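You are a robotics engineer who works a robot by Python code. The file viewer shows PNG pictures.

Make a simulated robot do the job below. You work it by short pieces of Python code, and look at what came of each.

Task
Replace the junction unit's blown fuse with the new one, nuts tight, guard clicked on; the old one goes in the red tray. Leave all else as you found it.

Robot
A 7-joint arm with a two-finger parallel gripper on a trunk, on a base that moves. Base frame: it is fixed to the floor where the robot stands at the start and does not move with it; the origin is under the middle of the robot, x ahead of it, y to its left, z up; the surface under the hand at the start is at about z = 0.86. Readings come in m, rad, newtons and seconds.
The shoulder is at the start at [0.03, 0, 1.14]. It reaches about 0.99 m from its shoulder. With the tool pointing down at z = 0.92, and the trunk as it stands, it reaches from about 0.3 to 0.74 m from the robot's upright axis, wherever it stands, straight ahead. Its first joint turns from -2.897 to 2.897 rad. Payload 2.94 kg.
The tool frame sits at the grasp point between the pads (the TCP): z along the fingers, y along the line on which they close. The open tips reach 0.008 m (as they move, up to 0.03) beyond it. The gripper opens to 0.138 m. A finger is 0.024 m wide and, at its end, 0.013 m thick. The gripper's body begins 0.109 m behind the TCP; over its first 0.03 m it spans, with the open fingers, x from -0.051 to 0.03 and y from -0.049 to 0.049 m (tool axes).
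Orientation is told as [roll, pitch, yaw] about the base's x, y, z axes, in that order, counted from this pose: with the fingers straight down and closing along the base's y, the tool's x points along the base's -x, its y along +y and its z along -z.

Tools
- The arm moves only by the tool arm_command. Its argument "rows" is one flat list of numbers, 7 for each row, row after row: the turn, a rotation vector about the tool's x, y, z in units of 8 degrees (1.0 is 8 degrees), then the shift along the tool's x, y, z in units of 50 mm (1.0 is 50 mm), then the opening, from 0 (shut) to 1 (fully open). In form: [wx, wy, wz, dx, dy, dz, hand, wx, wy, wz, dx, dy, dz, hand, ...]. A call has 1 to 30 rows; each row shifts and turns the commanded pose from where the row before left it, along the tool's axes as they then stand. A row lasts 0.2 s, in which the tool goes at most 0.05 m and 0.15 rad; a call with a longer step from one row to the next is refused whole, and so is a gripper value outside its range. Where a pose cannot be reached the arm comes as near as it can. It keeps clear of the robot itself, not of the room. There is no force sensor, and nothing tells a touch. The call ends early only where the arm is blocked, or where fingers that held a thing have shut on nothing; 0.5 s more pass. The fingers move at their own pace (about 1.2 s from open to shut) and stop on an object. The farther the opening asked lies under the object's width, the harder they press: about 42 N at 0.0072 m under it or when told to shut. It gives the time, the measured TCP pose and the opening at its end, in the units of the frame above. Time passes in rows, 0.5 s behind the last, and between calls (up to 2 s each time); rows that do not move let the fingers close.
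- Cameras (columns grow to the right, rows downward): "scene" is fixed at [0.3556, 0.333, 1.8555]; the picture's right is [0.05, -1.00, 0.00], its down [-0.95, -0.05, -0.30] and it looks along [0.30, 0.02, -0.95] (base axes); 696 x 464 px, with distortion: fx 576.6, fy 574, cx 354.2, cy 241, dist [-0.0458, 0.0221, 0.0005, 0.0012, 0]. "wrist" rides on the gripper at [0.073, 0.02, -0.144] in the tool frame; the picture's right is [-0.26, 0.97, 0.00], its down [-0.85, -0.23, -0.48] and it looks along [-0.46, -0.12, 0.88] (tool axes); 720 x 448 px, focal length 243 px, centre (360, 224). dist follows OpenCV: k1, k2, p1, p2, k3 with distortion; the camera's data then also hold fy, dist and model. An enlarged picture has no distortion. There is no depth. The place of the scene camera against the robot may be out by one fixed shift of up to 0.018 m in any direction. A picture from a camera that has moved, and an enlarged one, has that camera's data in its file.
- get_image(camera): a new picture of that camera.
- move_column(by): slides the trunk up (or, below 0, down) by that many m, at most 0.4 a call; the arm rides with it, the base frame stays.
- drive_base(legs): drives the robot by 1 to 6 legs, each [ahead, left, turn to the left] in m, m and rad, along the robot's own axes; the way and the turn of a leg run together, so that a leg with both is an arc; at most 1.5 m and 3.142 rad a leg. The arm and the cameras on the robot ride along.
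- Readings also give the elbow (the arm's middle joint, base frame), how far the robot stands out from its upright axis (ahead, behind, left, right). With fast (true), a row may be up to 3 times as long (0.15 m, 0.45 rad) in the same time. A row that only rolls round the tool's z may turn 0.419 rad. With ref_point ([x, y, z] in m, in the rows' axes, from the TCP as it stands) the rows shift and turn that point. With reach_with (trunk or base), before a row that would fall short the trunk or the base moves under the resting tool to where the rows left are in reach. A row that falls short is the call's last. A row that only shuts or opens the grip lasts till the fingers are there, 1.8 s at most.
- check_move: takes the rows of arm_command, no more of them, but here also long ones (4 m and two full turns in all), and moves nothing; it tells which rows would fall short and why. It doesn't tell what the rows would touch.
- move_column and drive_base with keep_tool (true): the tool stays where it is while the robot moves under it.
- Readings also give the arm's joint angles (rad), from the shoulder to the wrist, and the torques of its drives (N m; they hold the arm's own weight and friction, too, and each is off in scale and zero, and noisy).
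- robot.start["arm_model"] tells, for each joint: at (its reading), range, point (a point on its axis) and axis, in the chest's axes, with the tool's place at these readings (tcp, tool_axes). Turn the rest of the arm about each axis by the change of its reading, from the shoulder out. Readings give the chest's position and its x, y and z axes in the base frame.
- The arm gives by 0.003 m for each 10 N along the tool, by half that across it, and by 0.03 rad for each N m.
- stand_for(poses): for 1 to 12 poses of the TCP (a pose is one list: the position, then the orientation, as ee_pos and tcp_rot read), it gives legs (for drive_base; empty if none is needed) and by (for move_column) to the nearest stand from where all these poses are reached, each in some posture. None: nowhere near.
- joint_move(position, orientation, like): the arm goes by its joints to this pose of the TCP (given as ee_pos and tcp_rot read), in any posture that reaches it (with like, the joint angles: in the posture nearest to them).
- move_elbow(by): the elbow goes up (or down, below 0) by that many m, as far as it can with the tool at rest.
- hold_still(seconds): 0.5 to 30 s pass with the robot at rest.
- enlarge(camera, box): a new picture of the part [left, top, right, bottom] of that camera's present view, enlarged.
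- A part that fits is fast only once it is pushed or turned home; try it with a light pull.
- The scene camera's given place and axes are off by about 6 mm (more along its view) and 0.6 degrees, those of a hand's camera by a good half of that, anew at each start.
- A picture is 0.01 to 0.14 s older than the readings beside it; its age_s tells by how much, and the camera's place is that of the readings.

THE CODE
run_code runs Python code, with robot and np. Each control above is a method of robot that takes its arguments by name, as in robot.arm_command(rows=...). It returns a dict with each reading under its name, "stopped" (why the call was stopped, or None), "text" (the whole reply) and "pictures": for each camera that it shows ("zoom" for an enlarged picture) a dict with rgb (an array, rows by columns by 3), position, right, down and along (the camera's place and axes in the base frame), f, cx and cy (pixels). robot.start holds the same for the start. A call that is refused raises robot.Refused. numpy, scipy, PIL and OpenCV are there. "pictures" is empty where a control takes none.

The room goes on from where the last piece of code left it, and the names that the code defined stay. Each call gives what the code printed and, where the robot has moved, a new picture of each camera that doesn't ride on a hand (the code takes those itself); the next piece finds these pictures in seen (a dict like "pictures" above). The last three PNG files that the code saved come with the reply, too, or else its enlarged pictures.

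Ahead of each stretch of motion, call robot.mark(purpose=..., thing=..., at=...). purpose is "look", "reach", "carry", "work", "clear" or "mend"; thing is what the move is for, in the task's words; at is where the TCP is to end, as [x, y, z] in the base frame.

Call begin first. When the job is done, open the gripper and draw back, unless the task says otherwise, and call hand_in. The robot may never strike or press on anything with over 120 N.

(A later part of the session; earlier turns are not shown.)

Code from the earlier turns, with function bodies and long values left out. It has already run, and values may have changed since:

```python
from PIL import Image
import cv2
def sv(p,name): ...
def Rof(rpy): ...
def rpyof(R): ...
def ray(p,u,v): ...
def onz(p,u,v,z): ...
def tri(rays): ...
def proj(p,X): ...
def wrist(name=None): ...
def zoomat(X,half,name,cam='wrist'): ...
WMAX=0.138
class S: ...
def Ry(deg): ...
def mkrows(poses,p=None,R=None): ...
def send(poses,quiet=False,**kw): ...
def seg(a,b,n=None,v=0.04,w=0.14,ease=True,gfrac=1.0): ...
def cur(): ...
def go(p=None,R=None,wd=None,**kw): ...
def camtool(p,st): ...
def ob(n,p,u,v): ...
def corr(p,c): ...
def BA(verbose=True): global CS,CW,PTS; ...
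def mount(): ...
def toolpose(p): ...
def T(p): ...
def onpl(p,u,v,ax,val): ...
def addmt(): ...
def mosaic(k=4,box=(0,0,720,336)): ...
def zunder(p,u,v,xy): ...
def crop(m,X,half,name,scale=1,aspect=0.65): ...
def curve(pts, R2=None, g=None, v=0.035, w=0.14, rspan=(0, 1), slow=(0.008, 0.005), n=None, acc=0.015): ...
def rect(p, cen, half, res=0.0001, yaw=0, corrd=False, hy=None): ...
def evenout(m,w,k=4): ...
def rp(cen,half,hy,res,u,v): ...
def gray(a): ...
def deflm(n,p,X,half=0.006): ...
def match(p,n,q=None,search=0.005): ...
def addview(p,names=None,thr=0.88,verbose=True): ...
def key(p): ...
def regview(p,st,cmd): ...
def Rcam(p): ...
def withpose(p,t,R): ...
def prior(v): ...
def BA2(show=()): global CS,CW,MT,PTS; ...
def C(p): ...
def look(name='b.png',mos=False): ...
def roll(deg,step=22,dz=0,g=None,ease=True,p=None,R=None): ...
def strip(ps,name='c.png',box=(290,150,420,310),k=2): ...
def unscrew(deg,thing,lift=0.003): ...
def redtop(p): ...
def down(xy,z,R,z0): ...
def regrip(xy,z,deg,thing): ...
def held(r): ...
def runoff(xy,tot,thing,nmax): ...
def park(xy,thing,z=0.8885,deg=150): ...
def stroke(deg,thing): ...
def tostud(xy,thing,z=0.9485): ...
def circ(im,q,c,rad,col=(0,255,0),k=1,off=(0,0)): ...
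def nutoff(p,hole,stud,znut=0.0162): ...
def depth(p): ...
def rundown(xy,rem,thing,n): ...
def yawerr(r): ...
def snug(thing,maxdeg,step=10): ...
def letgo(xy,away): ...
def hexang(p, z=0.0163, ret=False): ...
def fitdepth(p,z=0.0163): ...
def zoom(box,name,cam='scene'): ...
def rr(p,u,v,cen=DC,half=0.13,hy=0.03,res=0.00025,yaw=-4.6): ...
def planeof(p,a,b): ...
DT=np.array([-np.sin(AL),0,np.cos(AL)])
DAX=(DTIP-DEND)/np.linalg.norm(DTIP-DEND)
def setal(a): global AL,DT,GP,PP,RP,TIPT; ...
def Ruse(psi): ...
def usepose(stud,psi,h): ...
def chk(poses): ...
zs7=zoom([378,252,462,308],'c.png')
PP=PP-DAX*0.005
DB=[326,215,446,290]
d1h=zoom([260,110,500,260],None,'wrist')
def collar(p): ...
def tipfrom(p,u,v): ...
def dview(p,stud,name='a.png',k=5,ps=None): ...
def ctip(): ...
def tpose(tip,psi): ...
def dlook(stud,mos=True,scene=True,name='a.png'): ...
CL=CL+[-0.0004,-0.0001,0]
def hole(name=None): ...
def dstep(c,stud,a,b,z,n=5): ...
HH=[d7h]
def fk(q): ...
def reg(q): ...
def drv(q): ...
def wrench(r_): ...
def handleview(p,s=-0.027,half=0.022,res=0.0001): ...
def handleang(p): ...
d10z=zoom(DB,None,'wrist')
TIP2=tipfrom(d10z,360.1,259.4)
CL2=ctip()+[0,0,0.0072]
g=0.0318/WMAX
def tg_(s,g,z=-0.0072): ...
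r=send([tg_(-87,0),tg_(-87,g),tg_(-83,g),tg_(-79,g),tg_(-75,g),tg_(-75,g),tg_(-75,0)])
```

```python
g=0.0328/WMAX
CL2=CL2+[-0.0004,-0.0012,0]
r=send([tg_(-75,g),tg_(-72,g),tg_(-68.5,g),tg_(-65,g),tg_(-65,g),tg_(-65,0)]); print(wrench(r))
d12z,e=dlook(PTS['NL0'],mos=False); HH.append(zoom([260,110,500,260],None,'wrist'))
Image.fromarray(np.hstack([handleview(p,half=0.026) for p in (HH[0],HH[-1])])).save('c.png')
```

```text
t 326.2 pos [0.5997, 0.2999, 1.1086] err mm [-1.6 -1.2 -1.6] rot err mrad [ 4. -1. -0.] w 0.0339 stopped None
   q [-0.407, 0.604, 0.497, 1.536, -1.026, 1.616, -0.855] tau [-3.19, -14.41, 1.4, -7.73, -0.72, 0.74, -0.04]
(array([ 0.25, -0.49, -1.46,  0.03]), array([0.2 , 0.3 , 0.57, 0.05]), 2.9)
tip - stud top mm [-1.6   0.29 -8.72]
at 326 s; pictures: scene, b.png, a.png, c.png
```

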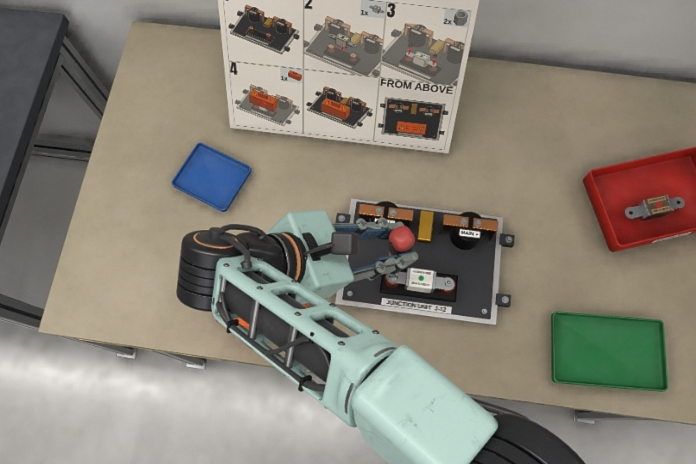

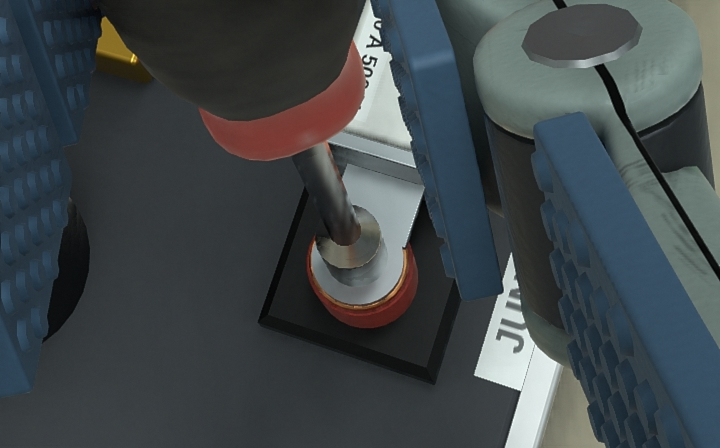

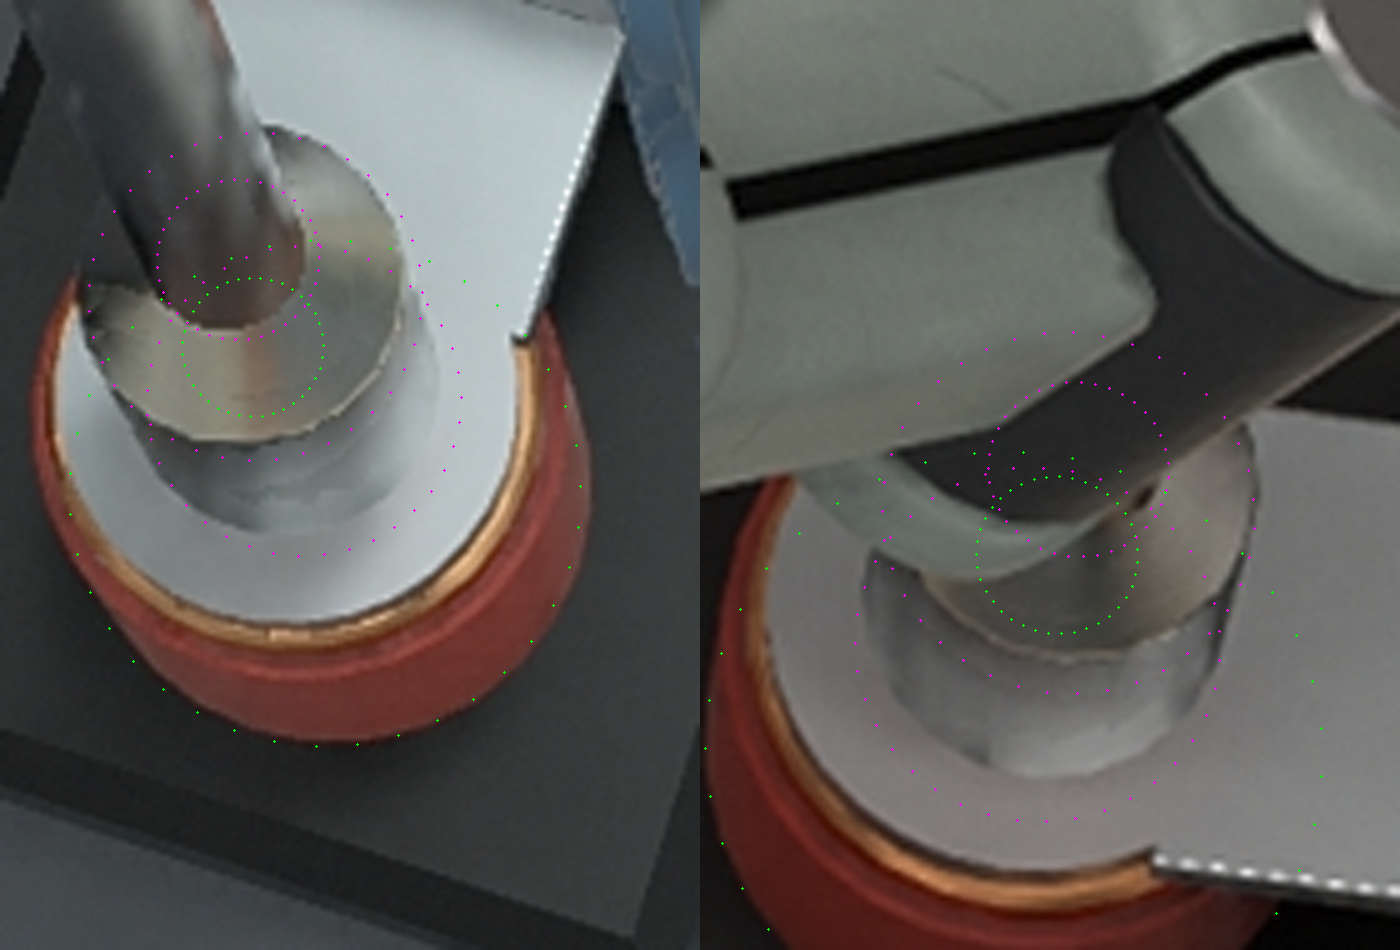

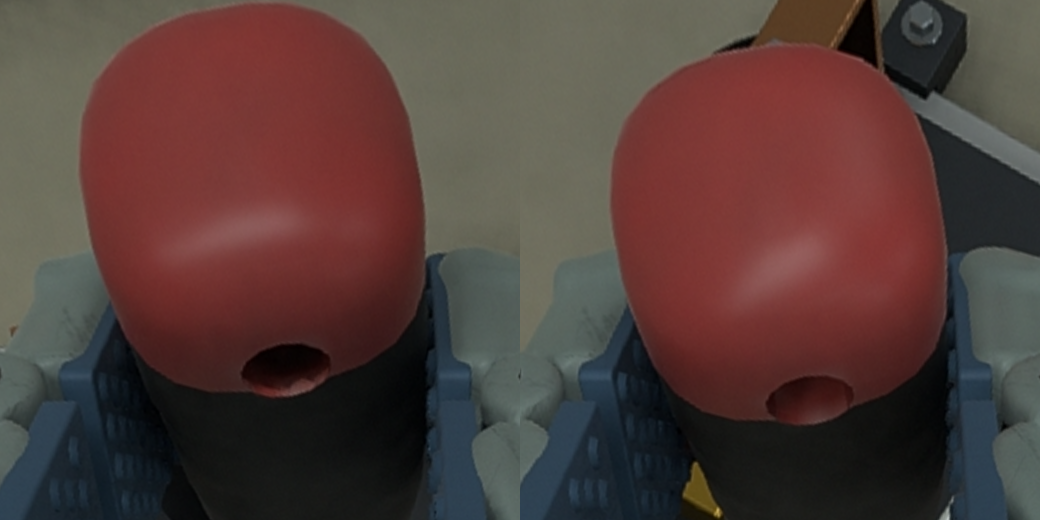

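```python
TIP2=tipfrom(d12z,357,255.4)+DT*0.0003; print(TIP2)
c0=ctip()
robot.mark(purpose='clear',thing='left nut',at=list(S.p+[0,0,0.03]))
r=send([tpose(c0+[0,0,z],-65.5) for z in (0.004,0.011,0.021,0.03)]); print(wrench(r))
d13z,e=dlook(PTS['NL0'],mos=True)
zs9=zoom([378,252,462,308],None)
Image.fromarray(np.hstack([rect(zs7,PTS['NL0'],0.012,res=0.00006),rect(zs9,PTS['NL0'],0.012,res=0.00006),rect(d13z,PTS['NL0'],0.012,res=0.00006),rect(zs9,PTS['NR0'],0.012,res=0.00006)])).save('c.png')
```

```text
[-0.1436 -0.001   0.1423]
t 327.4 pos [0.602, 0.3002, 1.1401] err mm [ 0.6 -1.  -0.1] rot err mrad [ 1. -0. -2.] w 0.0339 stopped None
   q [-0.41, 0.576, 0.497, 1.487, -1.014, 1.663, -0.909] tau [-3.21, -14.68, 0.76, -8.39, -0.94, 0.73, -0.14]
(array([ 0.3 , -0.7 , -0.96, -0.1 ]), array([0.2 , 0.31, 0.56, 0.05]), 3.2)
marks [] res px None
tip - stud top mm [ 1.24 -1.19 22.24]
at 327 s; pictures: scene, b.png, a.png, c.png
```

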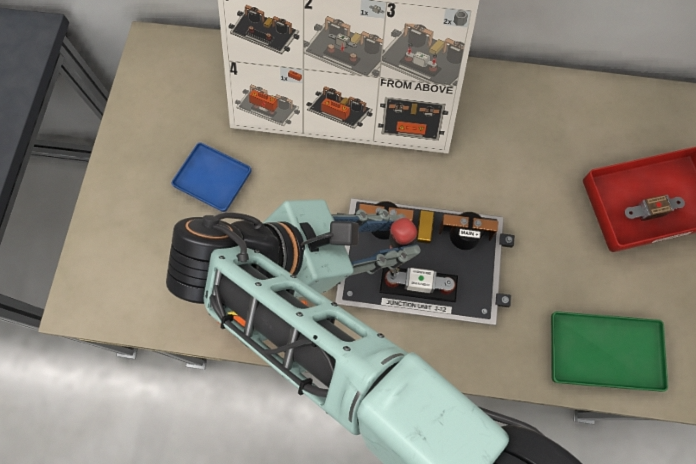

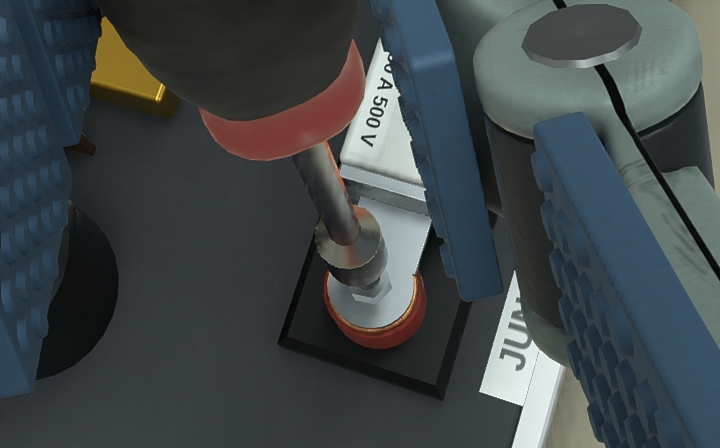

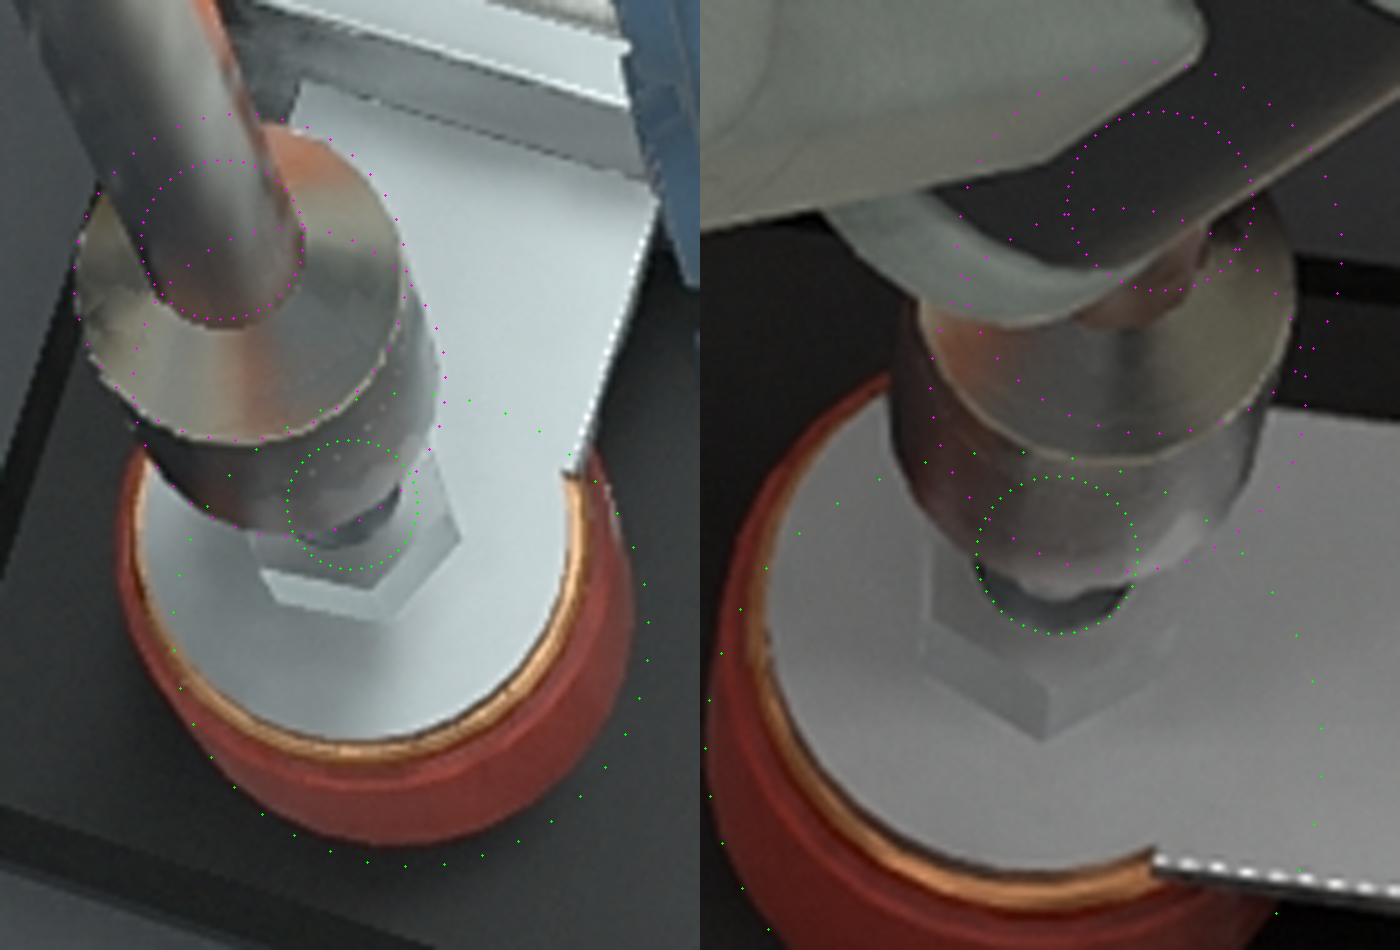

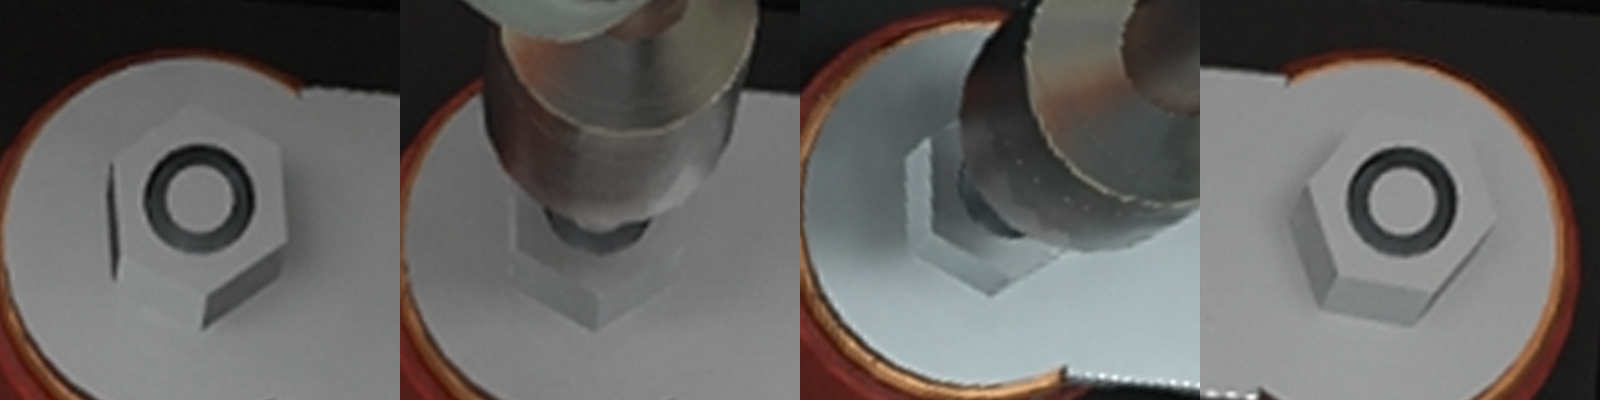

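```python
NRs=PTS['NR0'].copy(); NRs[2]=PTS['NL0'][2]
c0=ctip(); c1=NRs+[0,-0.0005,0.005]
n=13; wt=np.ones(n); wt[0]=wt[-1]=0.5; ts=np.cumsum(wt)/wt.sum()
P=[tpose((1-t)**3*c0+3*(1-t)**2*t*(c0+[0,-0.04,0.01])+3*(1-t)*t*t*(c1+[0,0,0.04])+t**3*c1,-65.5+74.5*min(1,t/0.93)) for t in ts]
ck=chk(P+[tpose(c1-[0,0,0.012],s) for s in (9,-15,-40,-64)]); print(ck); print(np.array([p+R@TIP2 for p,R,_ in P]))
if 'every row' in ck:
    robot.mark(purpose='reach',thing='right nut',at=list(P[-1][0]-[0,0,0.012]))
    r=send(P); d14z,e=dlook(NRs)
```

```text
would fall short: row 7 (row 7: the arm would meet the robot's body; short by 0.003 m and 0.035 rad; another posture of the arm reaches the last pose; with reach_with the robot looks for a place from which the rows are in reach)
[[0.6092 0.2814 0.94  ]
 [0.6089 0.271  0.9425]
 [0.6083 0.2605 0.9448]
 [0.6075 0.2501 0.9467]
 [0.6066 0.24   0.948 ]
 [0.6056 0.2304 0.9486]
 [0.6046 0.2215 0.9482]
 [0.6036 0.2135 0.9467]
 [0.6027 0.2067 0.9439]
 [0.602  0.2013 0.9396]
 [0.6014 0.1975 0.9335]
 [0.6011 0.1955 0.9256]
 [0.601  0.1952 0.9209]]
at 327 s; pictures: scene
```

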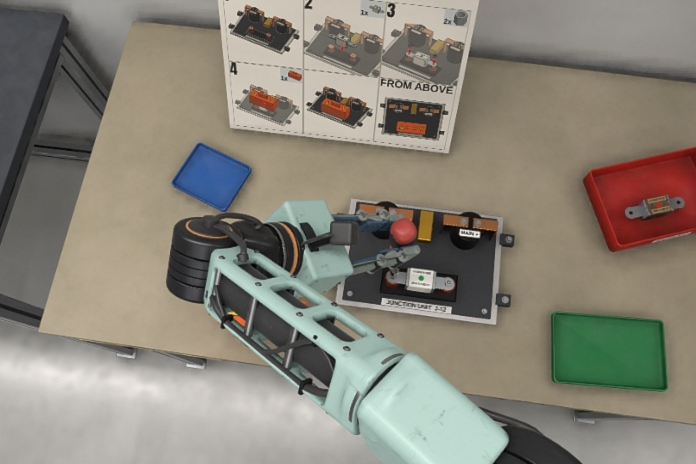

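```python
n=8; wt=np.ones(n); wt[0]=wt[-1]=0.5; ts=np.cumsum(wt)/wt.sum()
P=[tpose((1-t)**3*c0+3*(1-t)**2*t*(c0+[0,-0.04,0.01])+3*(1-t)*t*t*(c1+[0,0,0.04])+t**3*c1,-65.5+14.5*t) for t in ts]
ck=chk(P+[tpose(c1-[0,0,0.012],s) for s in np.linspace(-51,-124,14)]); print(ck)
if 'every row' in ck:
    robot.mark(purpose='reach',thing='right nut',at=list(P[-1][0]-[0,0,0.012]))
    r=send(P); d14z,e=dlook(NRs)
```

```text
every row is in reach
t 329.5 pos [0.5903, 0.207, 1.1212] err mm [ 0.5 -0.6 -1.2] rot err mrad [-4.  4.  2.] w 0.0333 stopped None
   q [-0.202, 0.279, 0.492, 1.97, -1.1, 1.241, -1.007] tau [-2.53, -11.62, 0.76, -8.31, -0.89, 0.6, -0.03]
marks ['L0', 'L1', 'L2', 'L3', 'L4'] res px 0.2759617177736118
tip - stud top mm [ 0.54 -1.19  3.84]
at 329 s; pictures: scene, b.png, a.png
```

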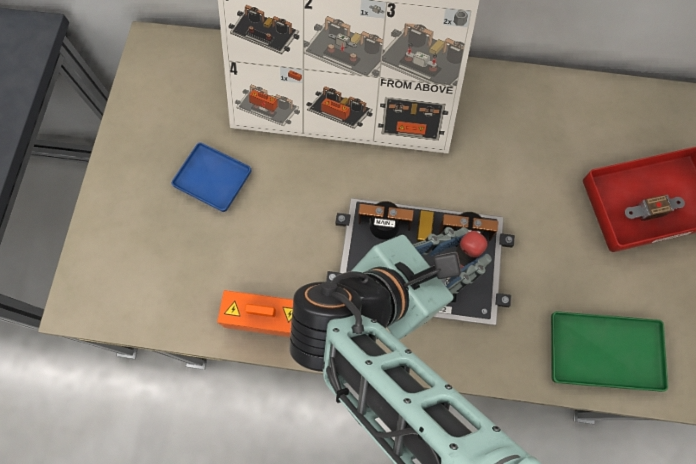

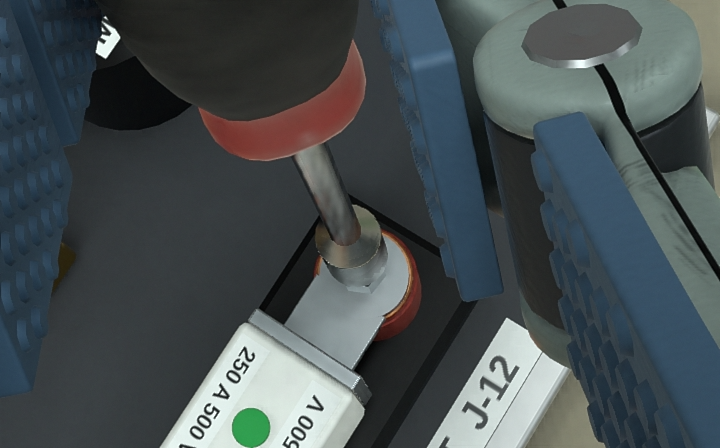

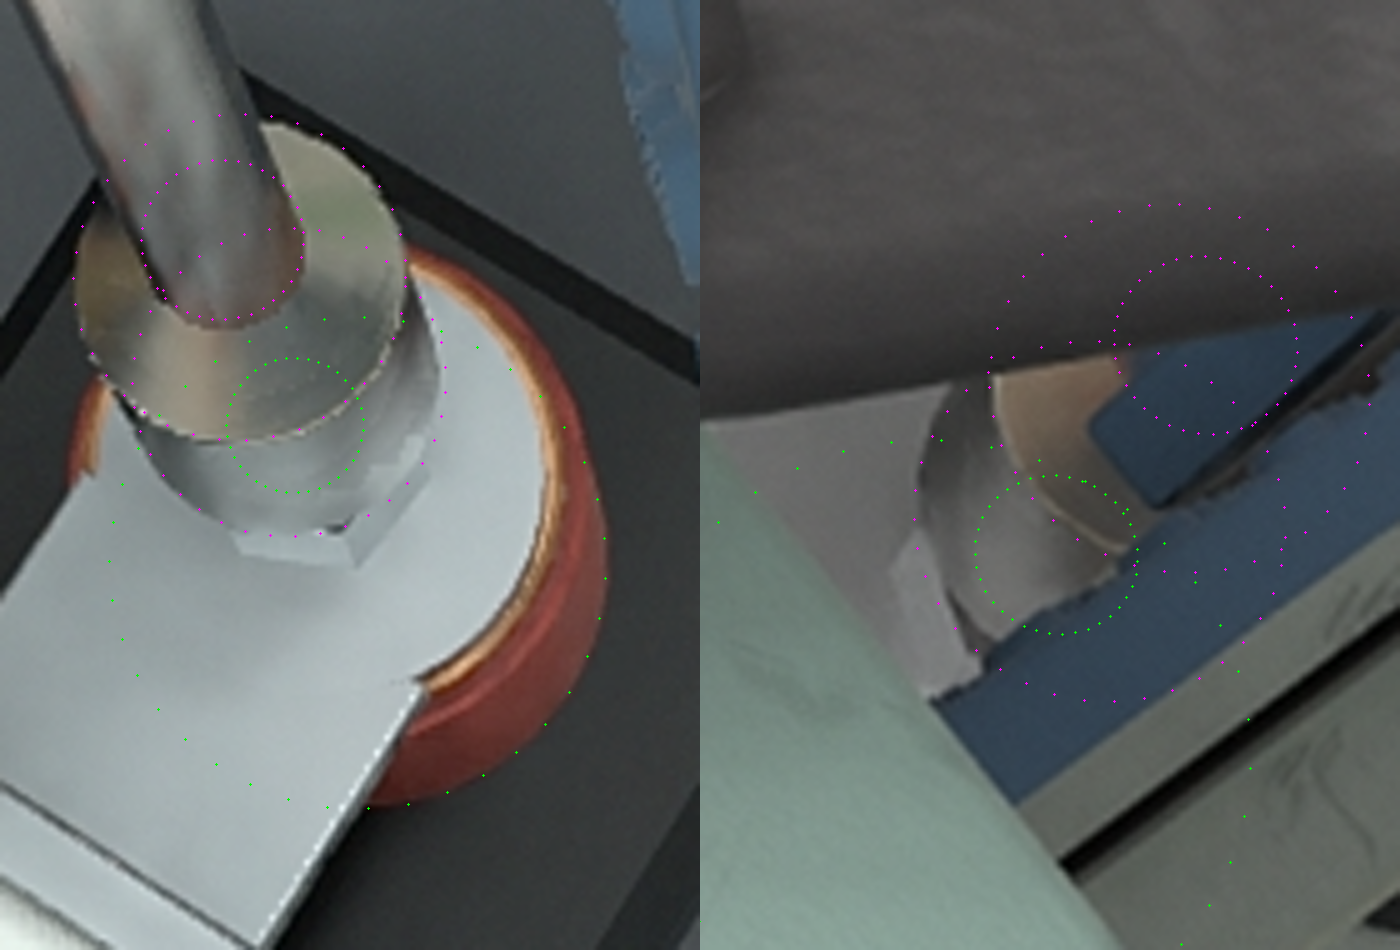

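```python
CR=ctip()-e
r=send([tpose(CR+[0,0,z],-51) for z in (0.002,0.0,-0.002,-0.0035)]); w_=wrench(r); print(w_)
d15z,e=dlook(NRs)
if w_[0][2]>-5 and e[2]<-0.002:
    r=send([tpose(CR+[0,0,z],-51) for z in (-0.0055,-0.007)]); print(wrench(r)); d16z,e=dlook(NRs)
```

```text
t 330.5 pos [0.5898, 0.2085, 1.1179] err mm [ 0.5 -0.2  2.9] rot err mrad [0. 1. 5.] w 0.0337 stopped None
   q [-0.206, 0.286, 0.49, 1.974, -1.105, 1.237, -0.995] tau [-2.68, -8.42, -0.01, -5.88, -0.06, 0.1, -0.01]
(array([ 1.14, -1.22, -7.39,  0.07]), array([0.31, 0.31, 0.66, 0.05]), 2.7)
marks ['L0', 'L1', 'L2', 'L3', 'L4'] res px 0.32599005850499907
tip - stud top mm [0.42 0.56 0.06]
at 331 s; pictures: scene, b.png, a.png
```

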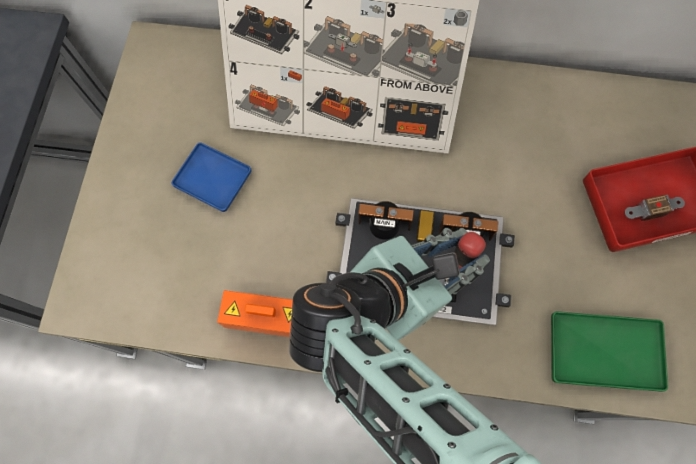

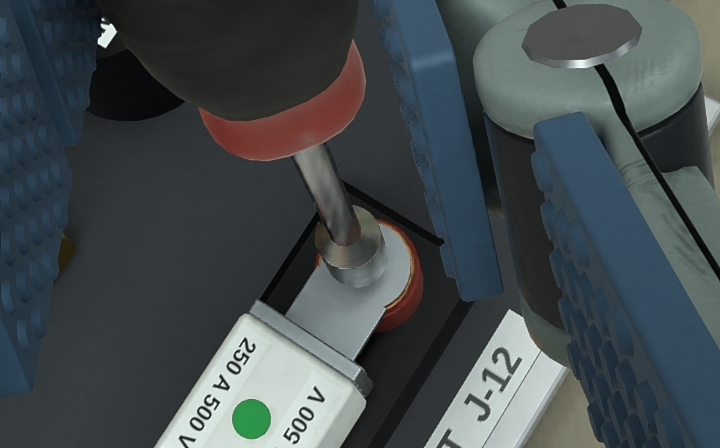

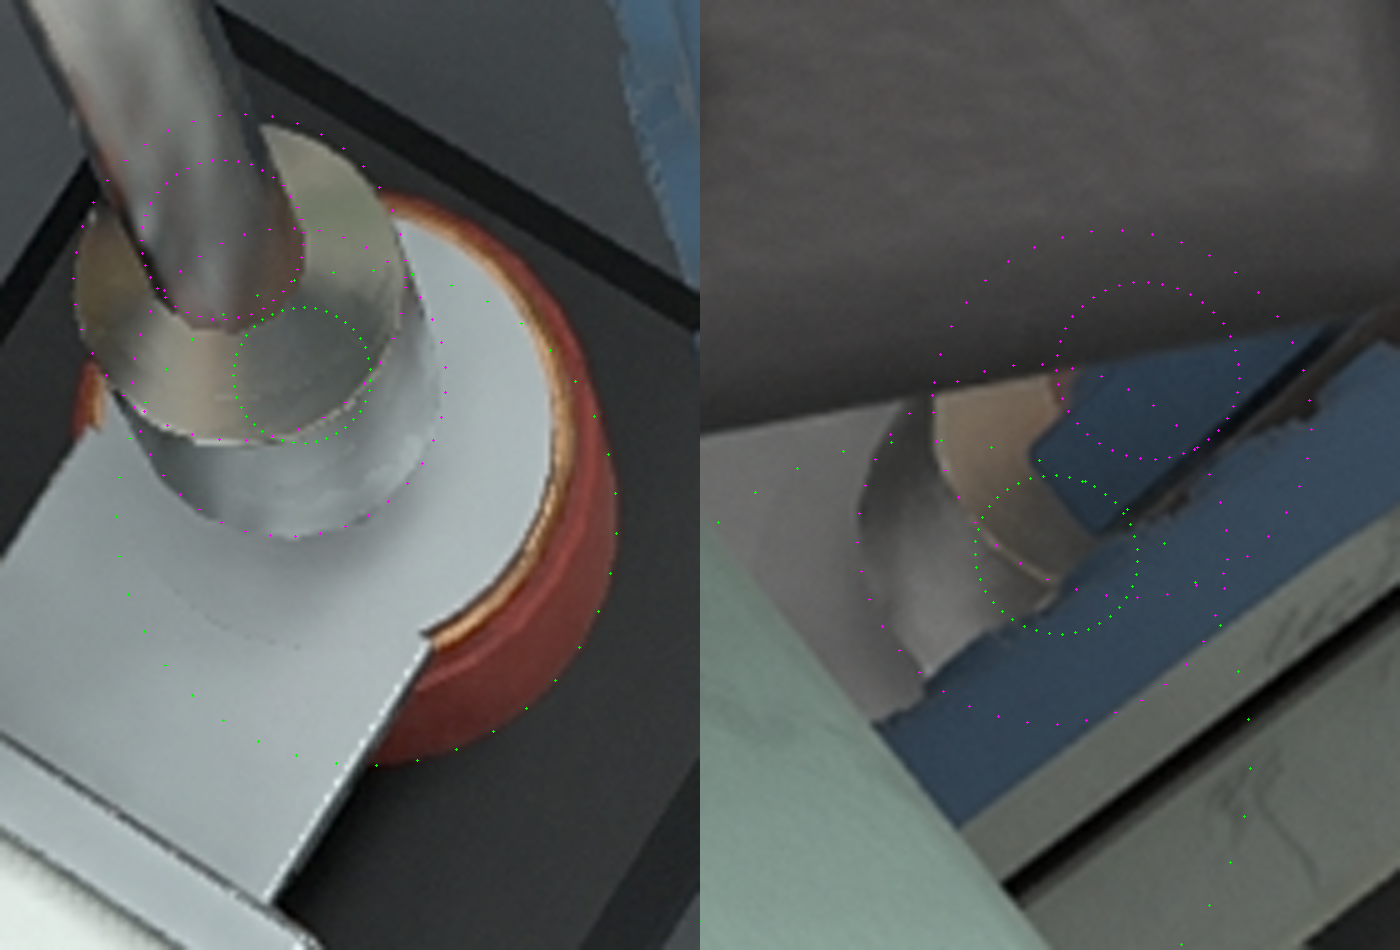

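```python
CR2=CR+[-0.0005,-0.0006,0]
r=send([tpose(CR2+[0,0,0.0002],-51),tpose(CR2+[0,0,-0.001],-51.5),tpose(CR2+[0,0,-0.0028],-52)]); w_=wrench(r); print(w_)
d15z,e=dlook(NRs)
if w_[0][2]>-4.5 and e[2]<-0.0015:
    r=send([tpose(CR2+[0,0,z],-52) for z in (-0.005,-0.007)]); print(wrench(r)); d16z,e=dlook(NRs)
```

```text
t 331.4 pos [0.5889, 0.2064, 1.1148] err mm [-0.1 -1.9 -0.9] rot err mrad [2. 1. 6.] w 0.033 stopped None
   q [-0.209, 0.291, 0.487, 1.976, -1.103, 1.241, -0.979] tau [-2.97, -10.81, 0.34, -8.41, -0.93, 0.89, -0.18]
(array([ 0.09, -0.89, -0.68, -0.05]), array([0.31, 0.31, 0.66, 0.05]), 2.8)
marks ['L0', 'L1', 'L2', 'L3', 'L4'] res px 0.2533469144882474
tip - stud top mm [-0.23 -0.62 -3.2 ]
t 332.1 pos [0.5893, 0.2068, 1.1099] err mm [ 0.3 -1.5 -1.6] rot err mrad [2. 0. 8.] w 0.033 stopped None
   q [-0.209, 0.298, 0.485, 1.979, -1.108, 1.237, -0.97] tau [-3.17, -10.52, 0.4, -8.23, -0.95, 0.81, -0.2]
(array([ 0.25, -0.93, -1.1 , -0.11]), array([0.31, 0.31, 0.66, 0.05]), 3.4)
marks ['L0', 'L1', 'L2', 'L3', 'L4'] res px 0.2356358470193527
tip - stud top mm [-0.23 -0.54 -6.86]
at 332 s; pictures: scene, b.png, a.png
```

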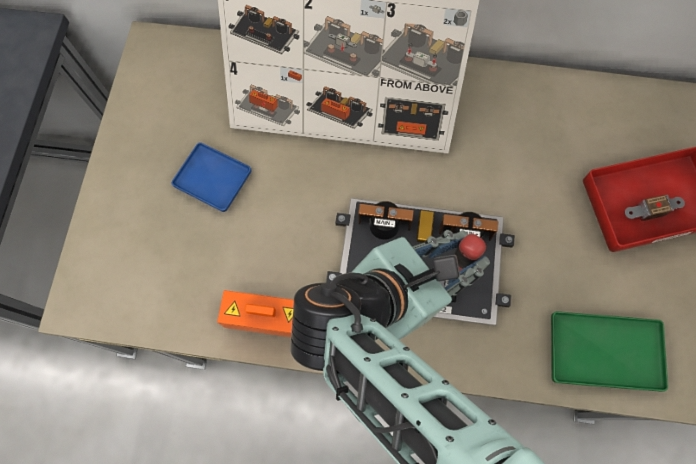

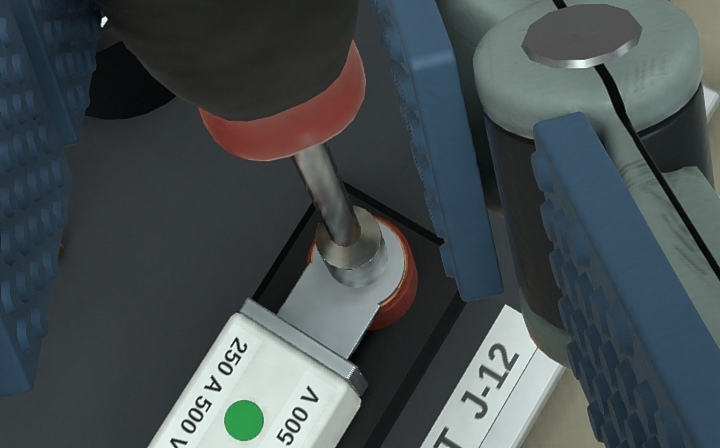

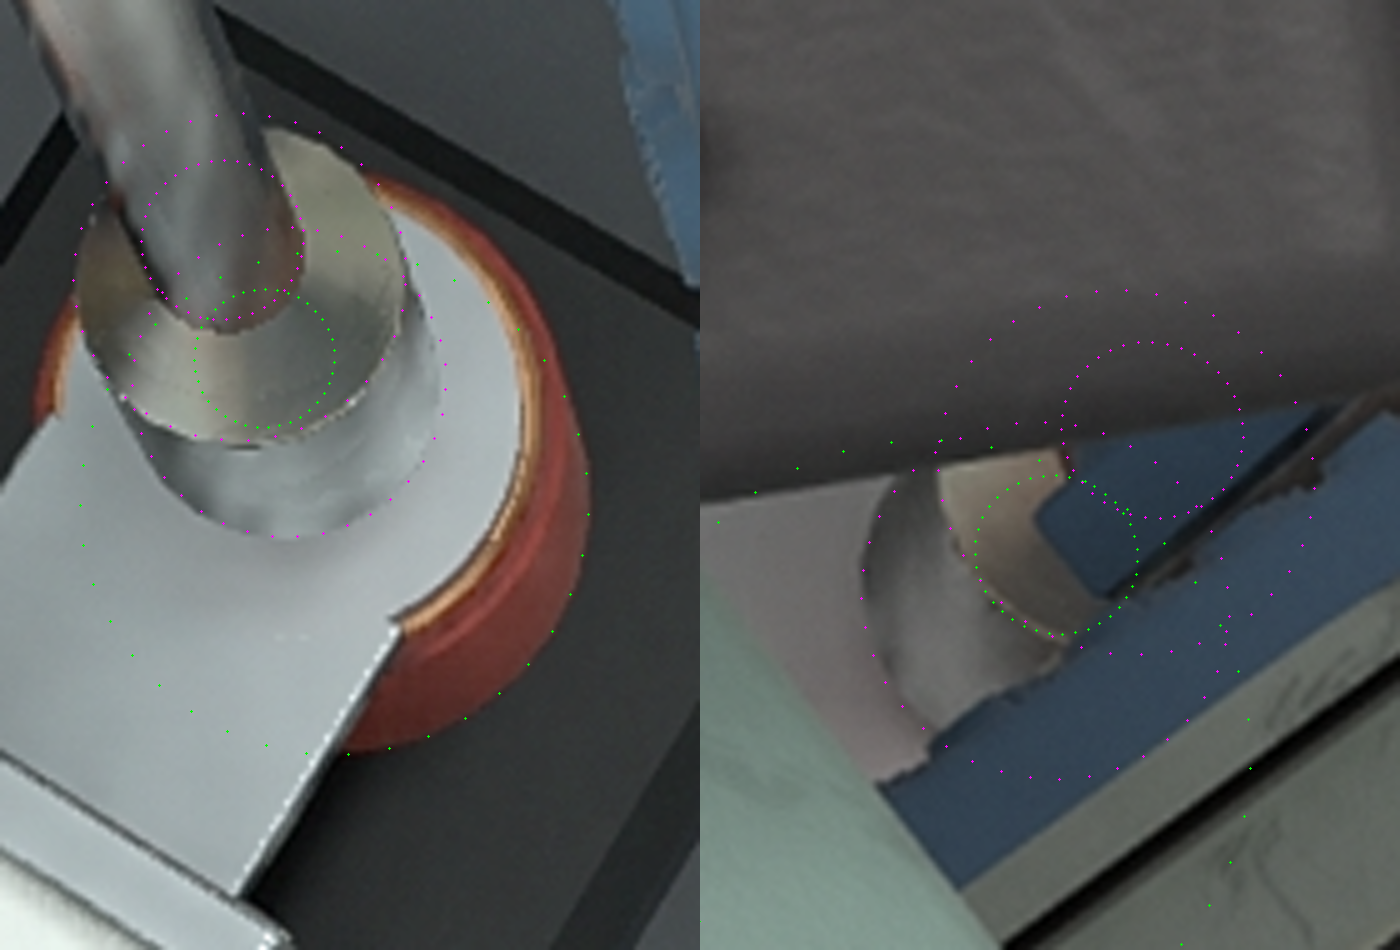

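```python
CR3=CR2+[0.0002,0.0005,0]
robot.mark(purpose='work',thing='right nut',at=list(tpose(CR3+[0,0,-0.0072],-120)[0]))
r,e=dstep(CR3,NRs,-52,-110,-0.0072,n=12); print(wrench(r))
Image.fromarray(np.hstack([handleview(p,half=0.026) for p in (HH[-2],HH[-1])])).save('c.png')
print(chk([tpose(CR3+[0,0,-0.0072],s) for s in (-114,-118,-122)]))
```

```text
t 334.8 pos [0.6049, 0.211, 1.1101] err mm [-0.1 -1.3 -1.2] rot err mrad [ 3.  3. 31.] w 0.0337 stopped None
   q [-0.335, 0.808, 0.272, 1.114, -0.731, 1.95, -0.675] tau [-3.45, -15.67, 0.23, -8.42, 0.29, 0.64, 0.78]
driver torque 1.31 yaw lag mrad 31
marks [] res px None
tip - stud top mm [-0.92  0.58 -7.29]
(array([ 0.64,  0.94, -2.87,  1.21]), array([0.17, 0.33, 0.57, 0.06]), 5.8)
every row is in reach
at 335 s; pictures: scene, b.png, a.png, c.png
```

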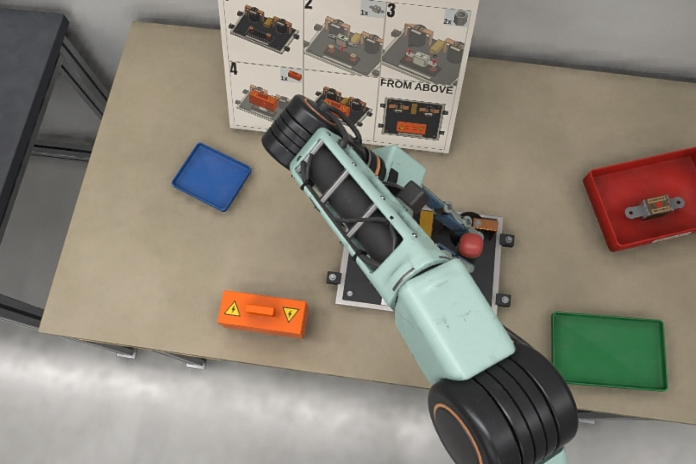

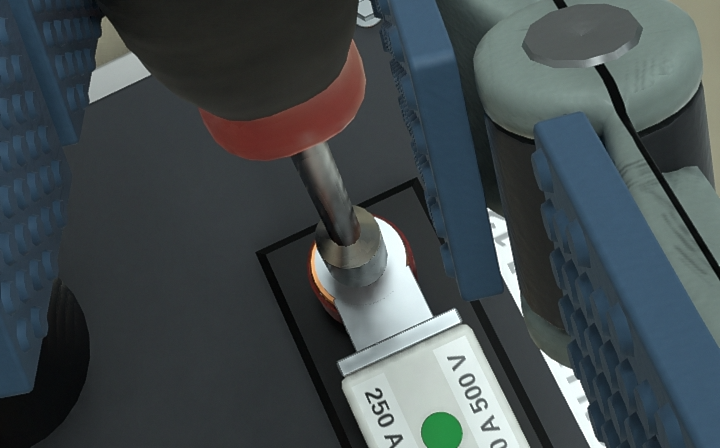

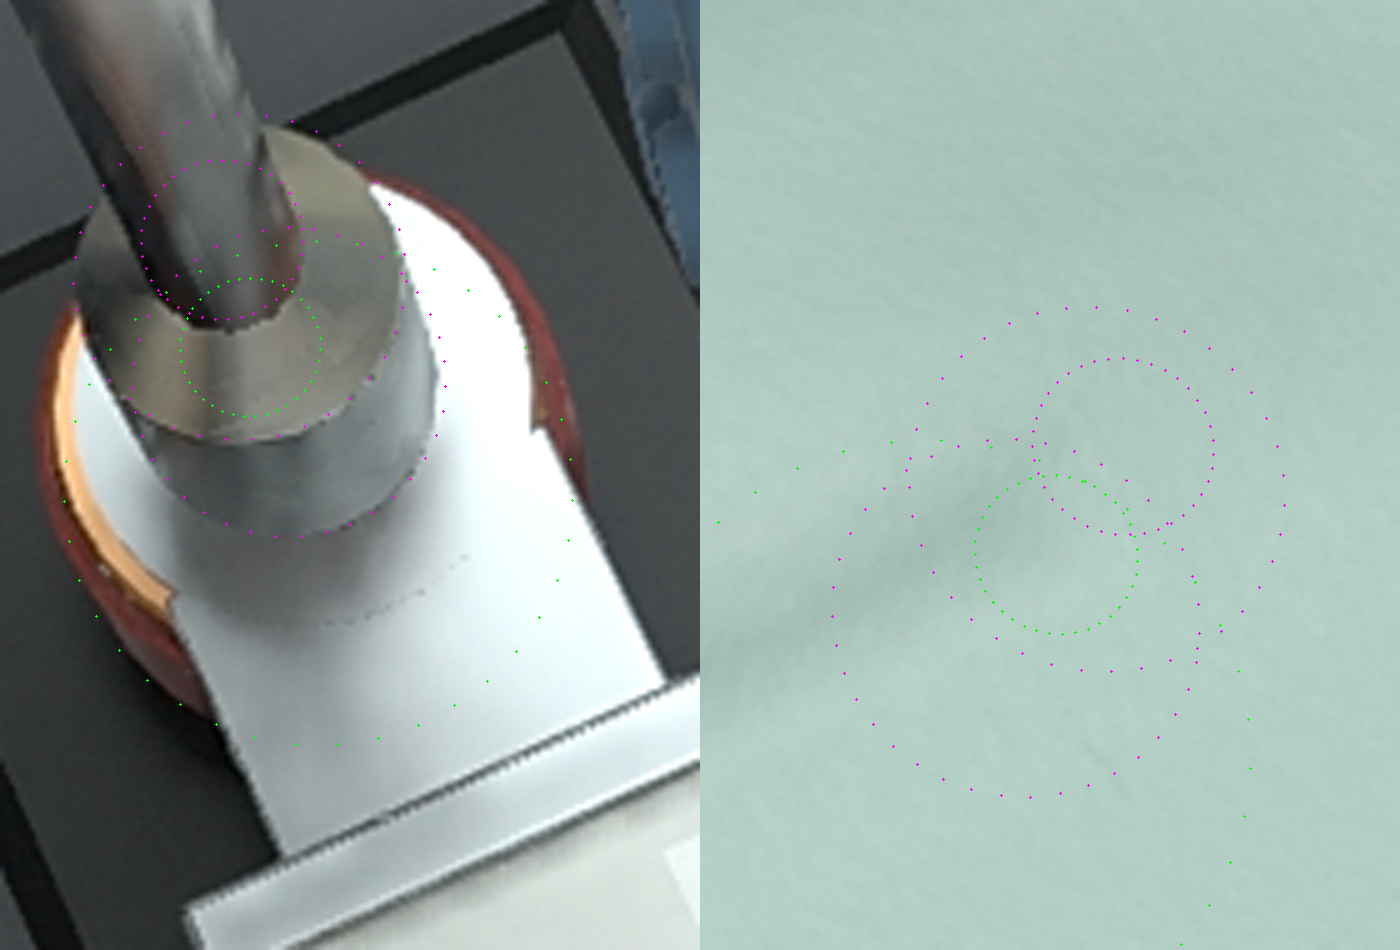

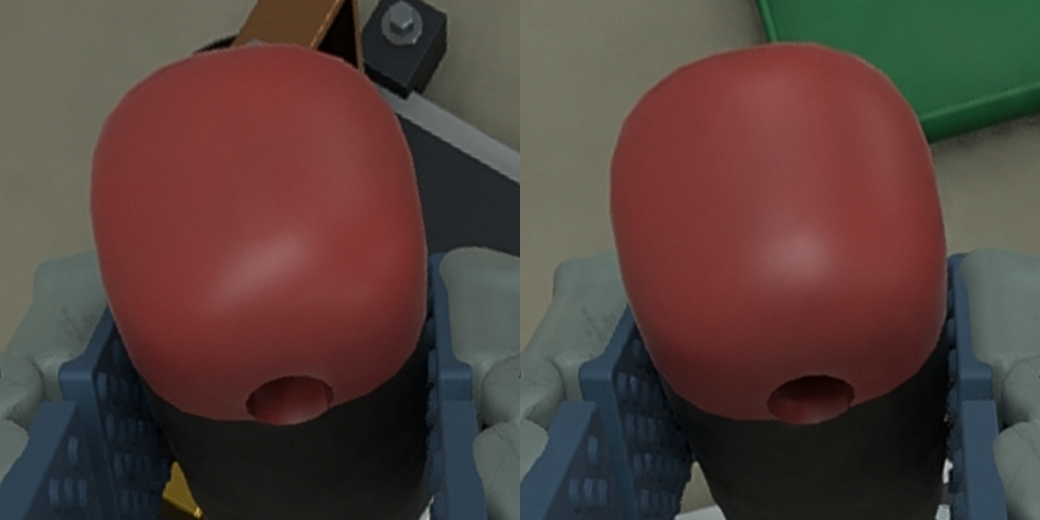

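```python
r=send([tpose(CR3+[0,0,-0.0072],s) for s in (-112.5,-115,-117,-119)]); print(wrench(r),r['elbow'],r['trunk travel left (down, up)'])
HH.append(zoom([260,110,500,260],None,'wrist'))
robot.mark(purpose='clear',thing='right nut',at=list(S.p+[0,0,0.03]))
r=send([tpose(CR3+[0,0,z],s) for z,s in ((-0.0072,-116),(-0.0072,-113.5),(-0.003,-113),(0.004,-113),(0.014,-112),(0.026,-110))]); print(wrench(r))
d17z,e=dlook(NRs,mos=False,scene=False); HH.append(zoom([260,110,500,260],None,'wrist'))
Image.fromarray(np.hstack([handleview(p,half=0.026) for p in (HH[0],HH[-1])]+[rect(d17z,NRs,0.0156,res=0.00006)[:520,:520]])).save('c.png')
```

```text
t 335.9 pos [0.6073, 0.2095, 1.1113] err mm [-0.1 -1.8 -0. ] rot err mrad [ 0.  1. 31.] w 0.0337 stopped None
   q [-0.456, 0.876, -0.04, 0.958, -0.517, 1.997, -0.719] tau [-3.18, -16.23, -1.44, -8.48, -0.02, 1.17, 0.67]
(array([ 0.  ,  0.23, -1.79,  1.13]), array([0.2 , 0.32, 0.58, 0.06]), 5.9) [0.3875, 0.2494, 1.3441] [-0.361, 0.093]
t 337.5 pos [0.6051, 0.2113, 1.1442] err mm [ 0.1 -1.  -0.3] rot err mrad [ 4. -4.  0.] w 0.0337 stopped None
   q [-0.485, 0.78, -0.024, 1.037, -0.583, 1.963, -0.799] tau [-2.94, -16.2, -1.63, -8.26, -0.78, 0.92, -0.06]
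(array([-0.37, -1.14, -1.43, -0.  ]), array([0.17, 0.33, 0.59, 0.06]), 2.9)
tip - stud top mm [-0.18  1.58 26.19]
at 337 s; pictures: scene, b.png, a.png, c.png
```

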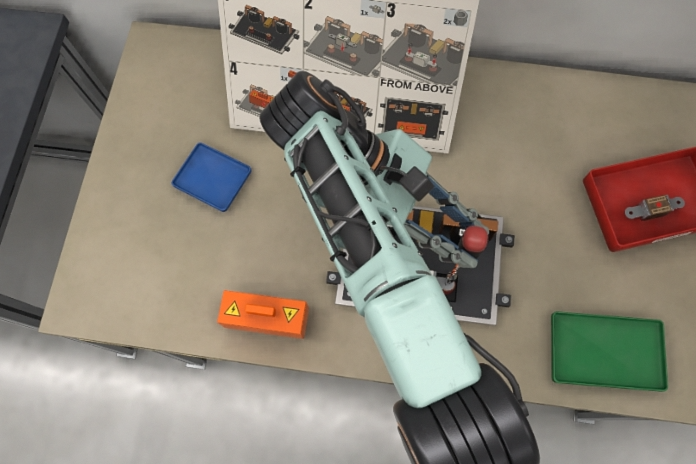

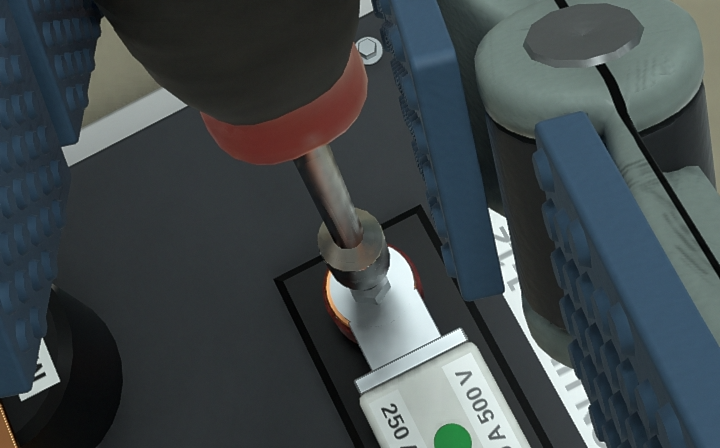

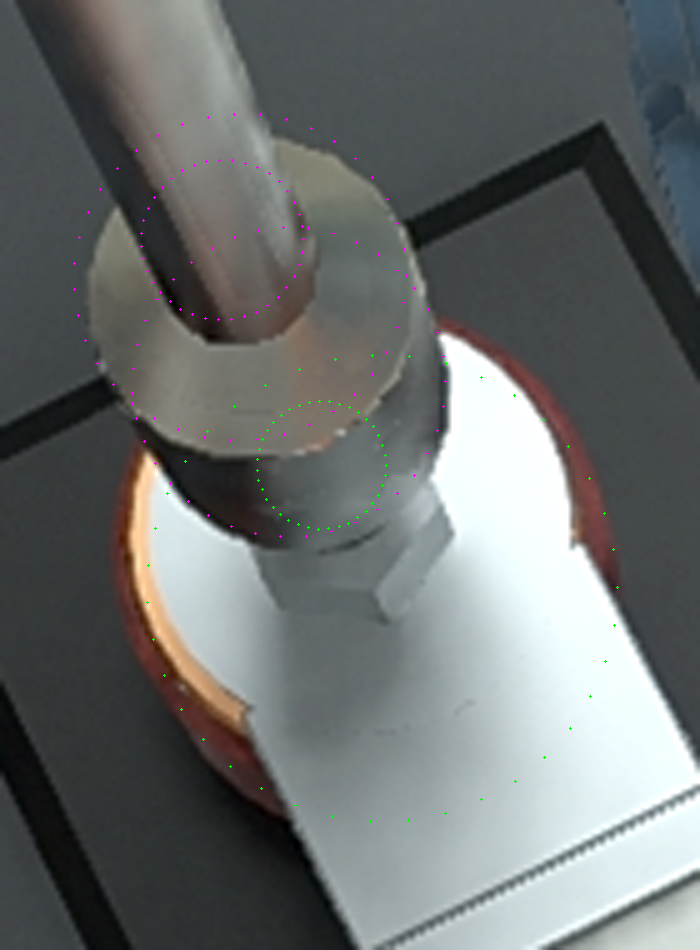

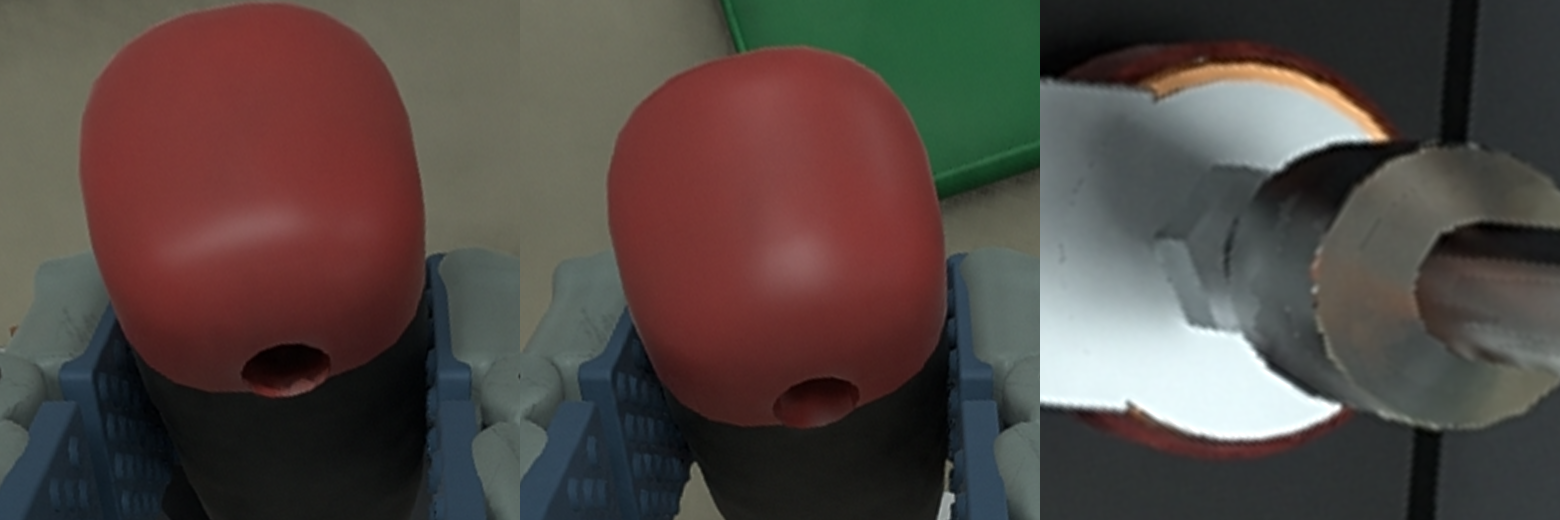

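```python
PB=PP-DAX*0.002-[0,0,0.0008]
P=curve([S.p+[0,0.06,0.02],[0.645,0.42,1.10],PB+[0,0,0.14],PB+[0,0,0.09],PB+[0,0,0.003]],R2=RP,v=0.035,w=0.125,rspan=(0.0,0.8),slow=(0.008,0.004))+[(PB,RP,0)]
print(np.array([np.r_[p,p+R@TIP2,p+R@[0.08,0.02,-0.144]] for p,R,_ in P])); print(chk(P))
```

```text
[[0.6057 0.2273 1.1474 0.604  0.2249 0.9452 0.6042 0.2789 1.3051]
 [0.6089 0.2536 1.1463 0.6123 0.2749 0.9453 0.6026 0.2864 1.3089]
 [0.6133 0.28   1.1411 0.6214 0.3254 0.9443 0.6022 0.293  1.3062]
 [0.618  0.3057 1.1333 0.6303 0.3745 0.9435 0.6025 0.2986 1.2983]
 [0.623  0.3307 1.1235 0.6389 0.4219 0.9438 0.6033 0.3036 1.286 ]
 [0.6279 0.355  1.112  0.6467 0.4673 0.945  0.6047 0.3082 1.2695]
 [0.6328 0.3784 1.0989 0.6538 0.5103 0.9471 0.6064 0.3128 1.249 ]
 [0.6375 0.4009 1.0842 0.6599 0.5503 0.9499 0.6084 0.3173 1.2245]
 [0.6419 0.4221 1.0676 0.665  0.5869 0.9528 0.6108 0.3219 1.1961]
 [0.6459 0.4417 1.049  0.6689 0.6194 0.9555 0.6134 0.3262 1.1637]
 [0.6493 0.4588 1.0281 0.6715 0.6468 0.9571 0.616  0.33   1.1272]
 [0.6519 0.4725 1.0047 0.6725 0.668  0.9573 0.6185 0.3322 1.0867]
 [0.6536 0.4818 0.9791 0.6719 0.6817 0.9555 0.6206 0.3324 1.0432]
 [0.6546 0.4873 0.9467 0.6729 0.6872 0.9232 0.6216 0.3378 1.0109]
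 [0.6548 0.4886 0.9206 0.6731 0.6885 0.897  0.6218 0.3391 0.9847]
 [0.6548 0.4887 0.9033 0.6731 0.6887 0.8798 0.6218 0.3393 0.9674]
 [0.6548 0.4887 0.8949 0.6731 0.6887 0.8713 0.6218 0.3393 0.959 ]
 [0.6548 0.4887 0.8919 0.6731 0.6887 0.8683 0.6218 0.3393 0.956 ]]
every row is in reach
at 337 s; pictures: scene
```

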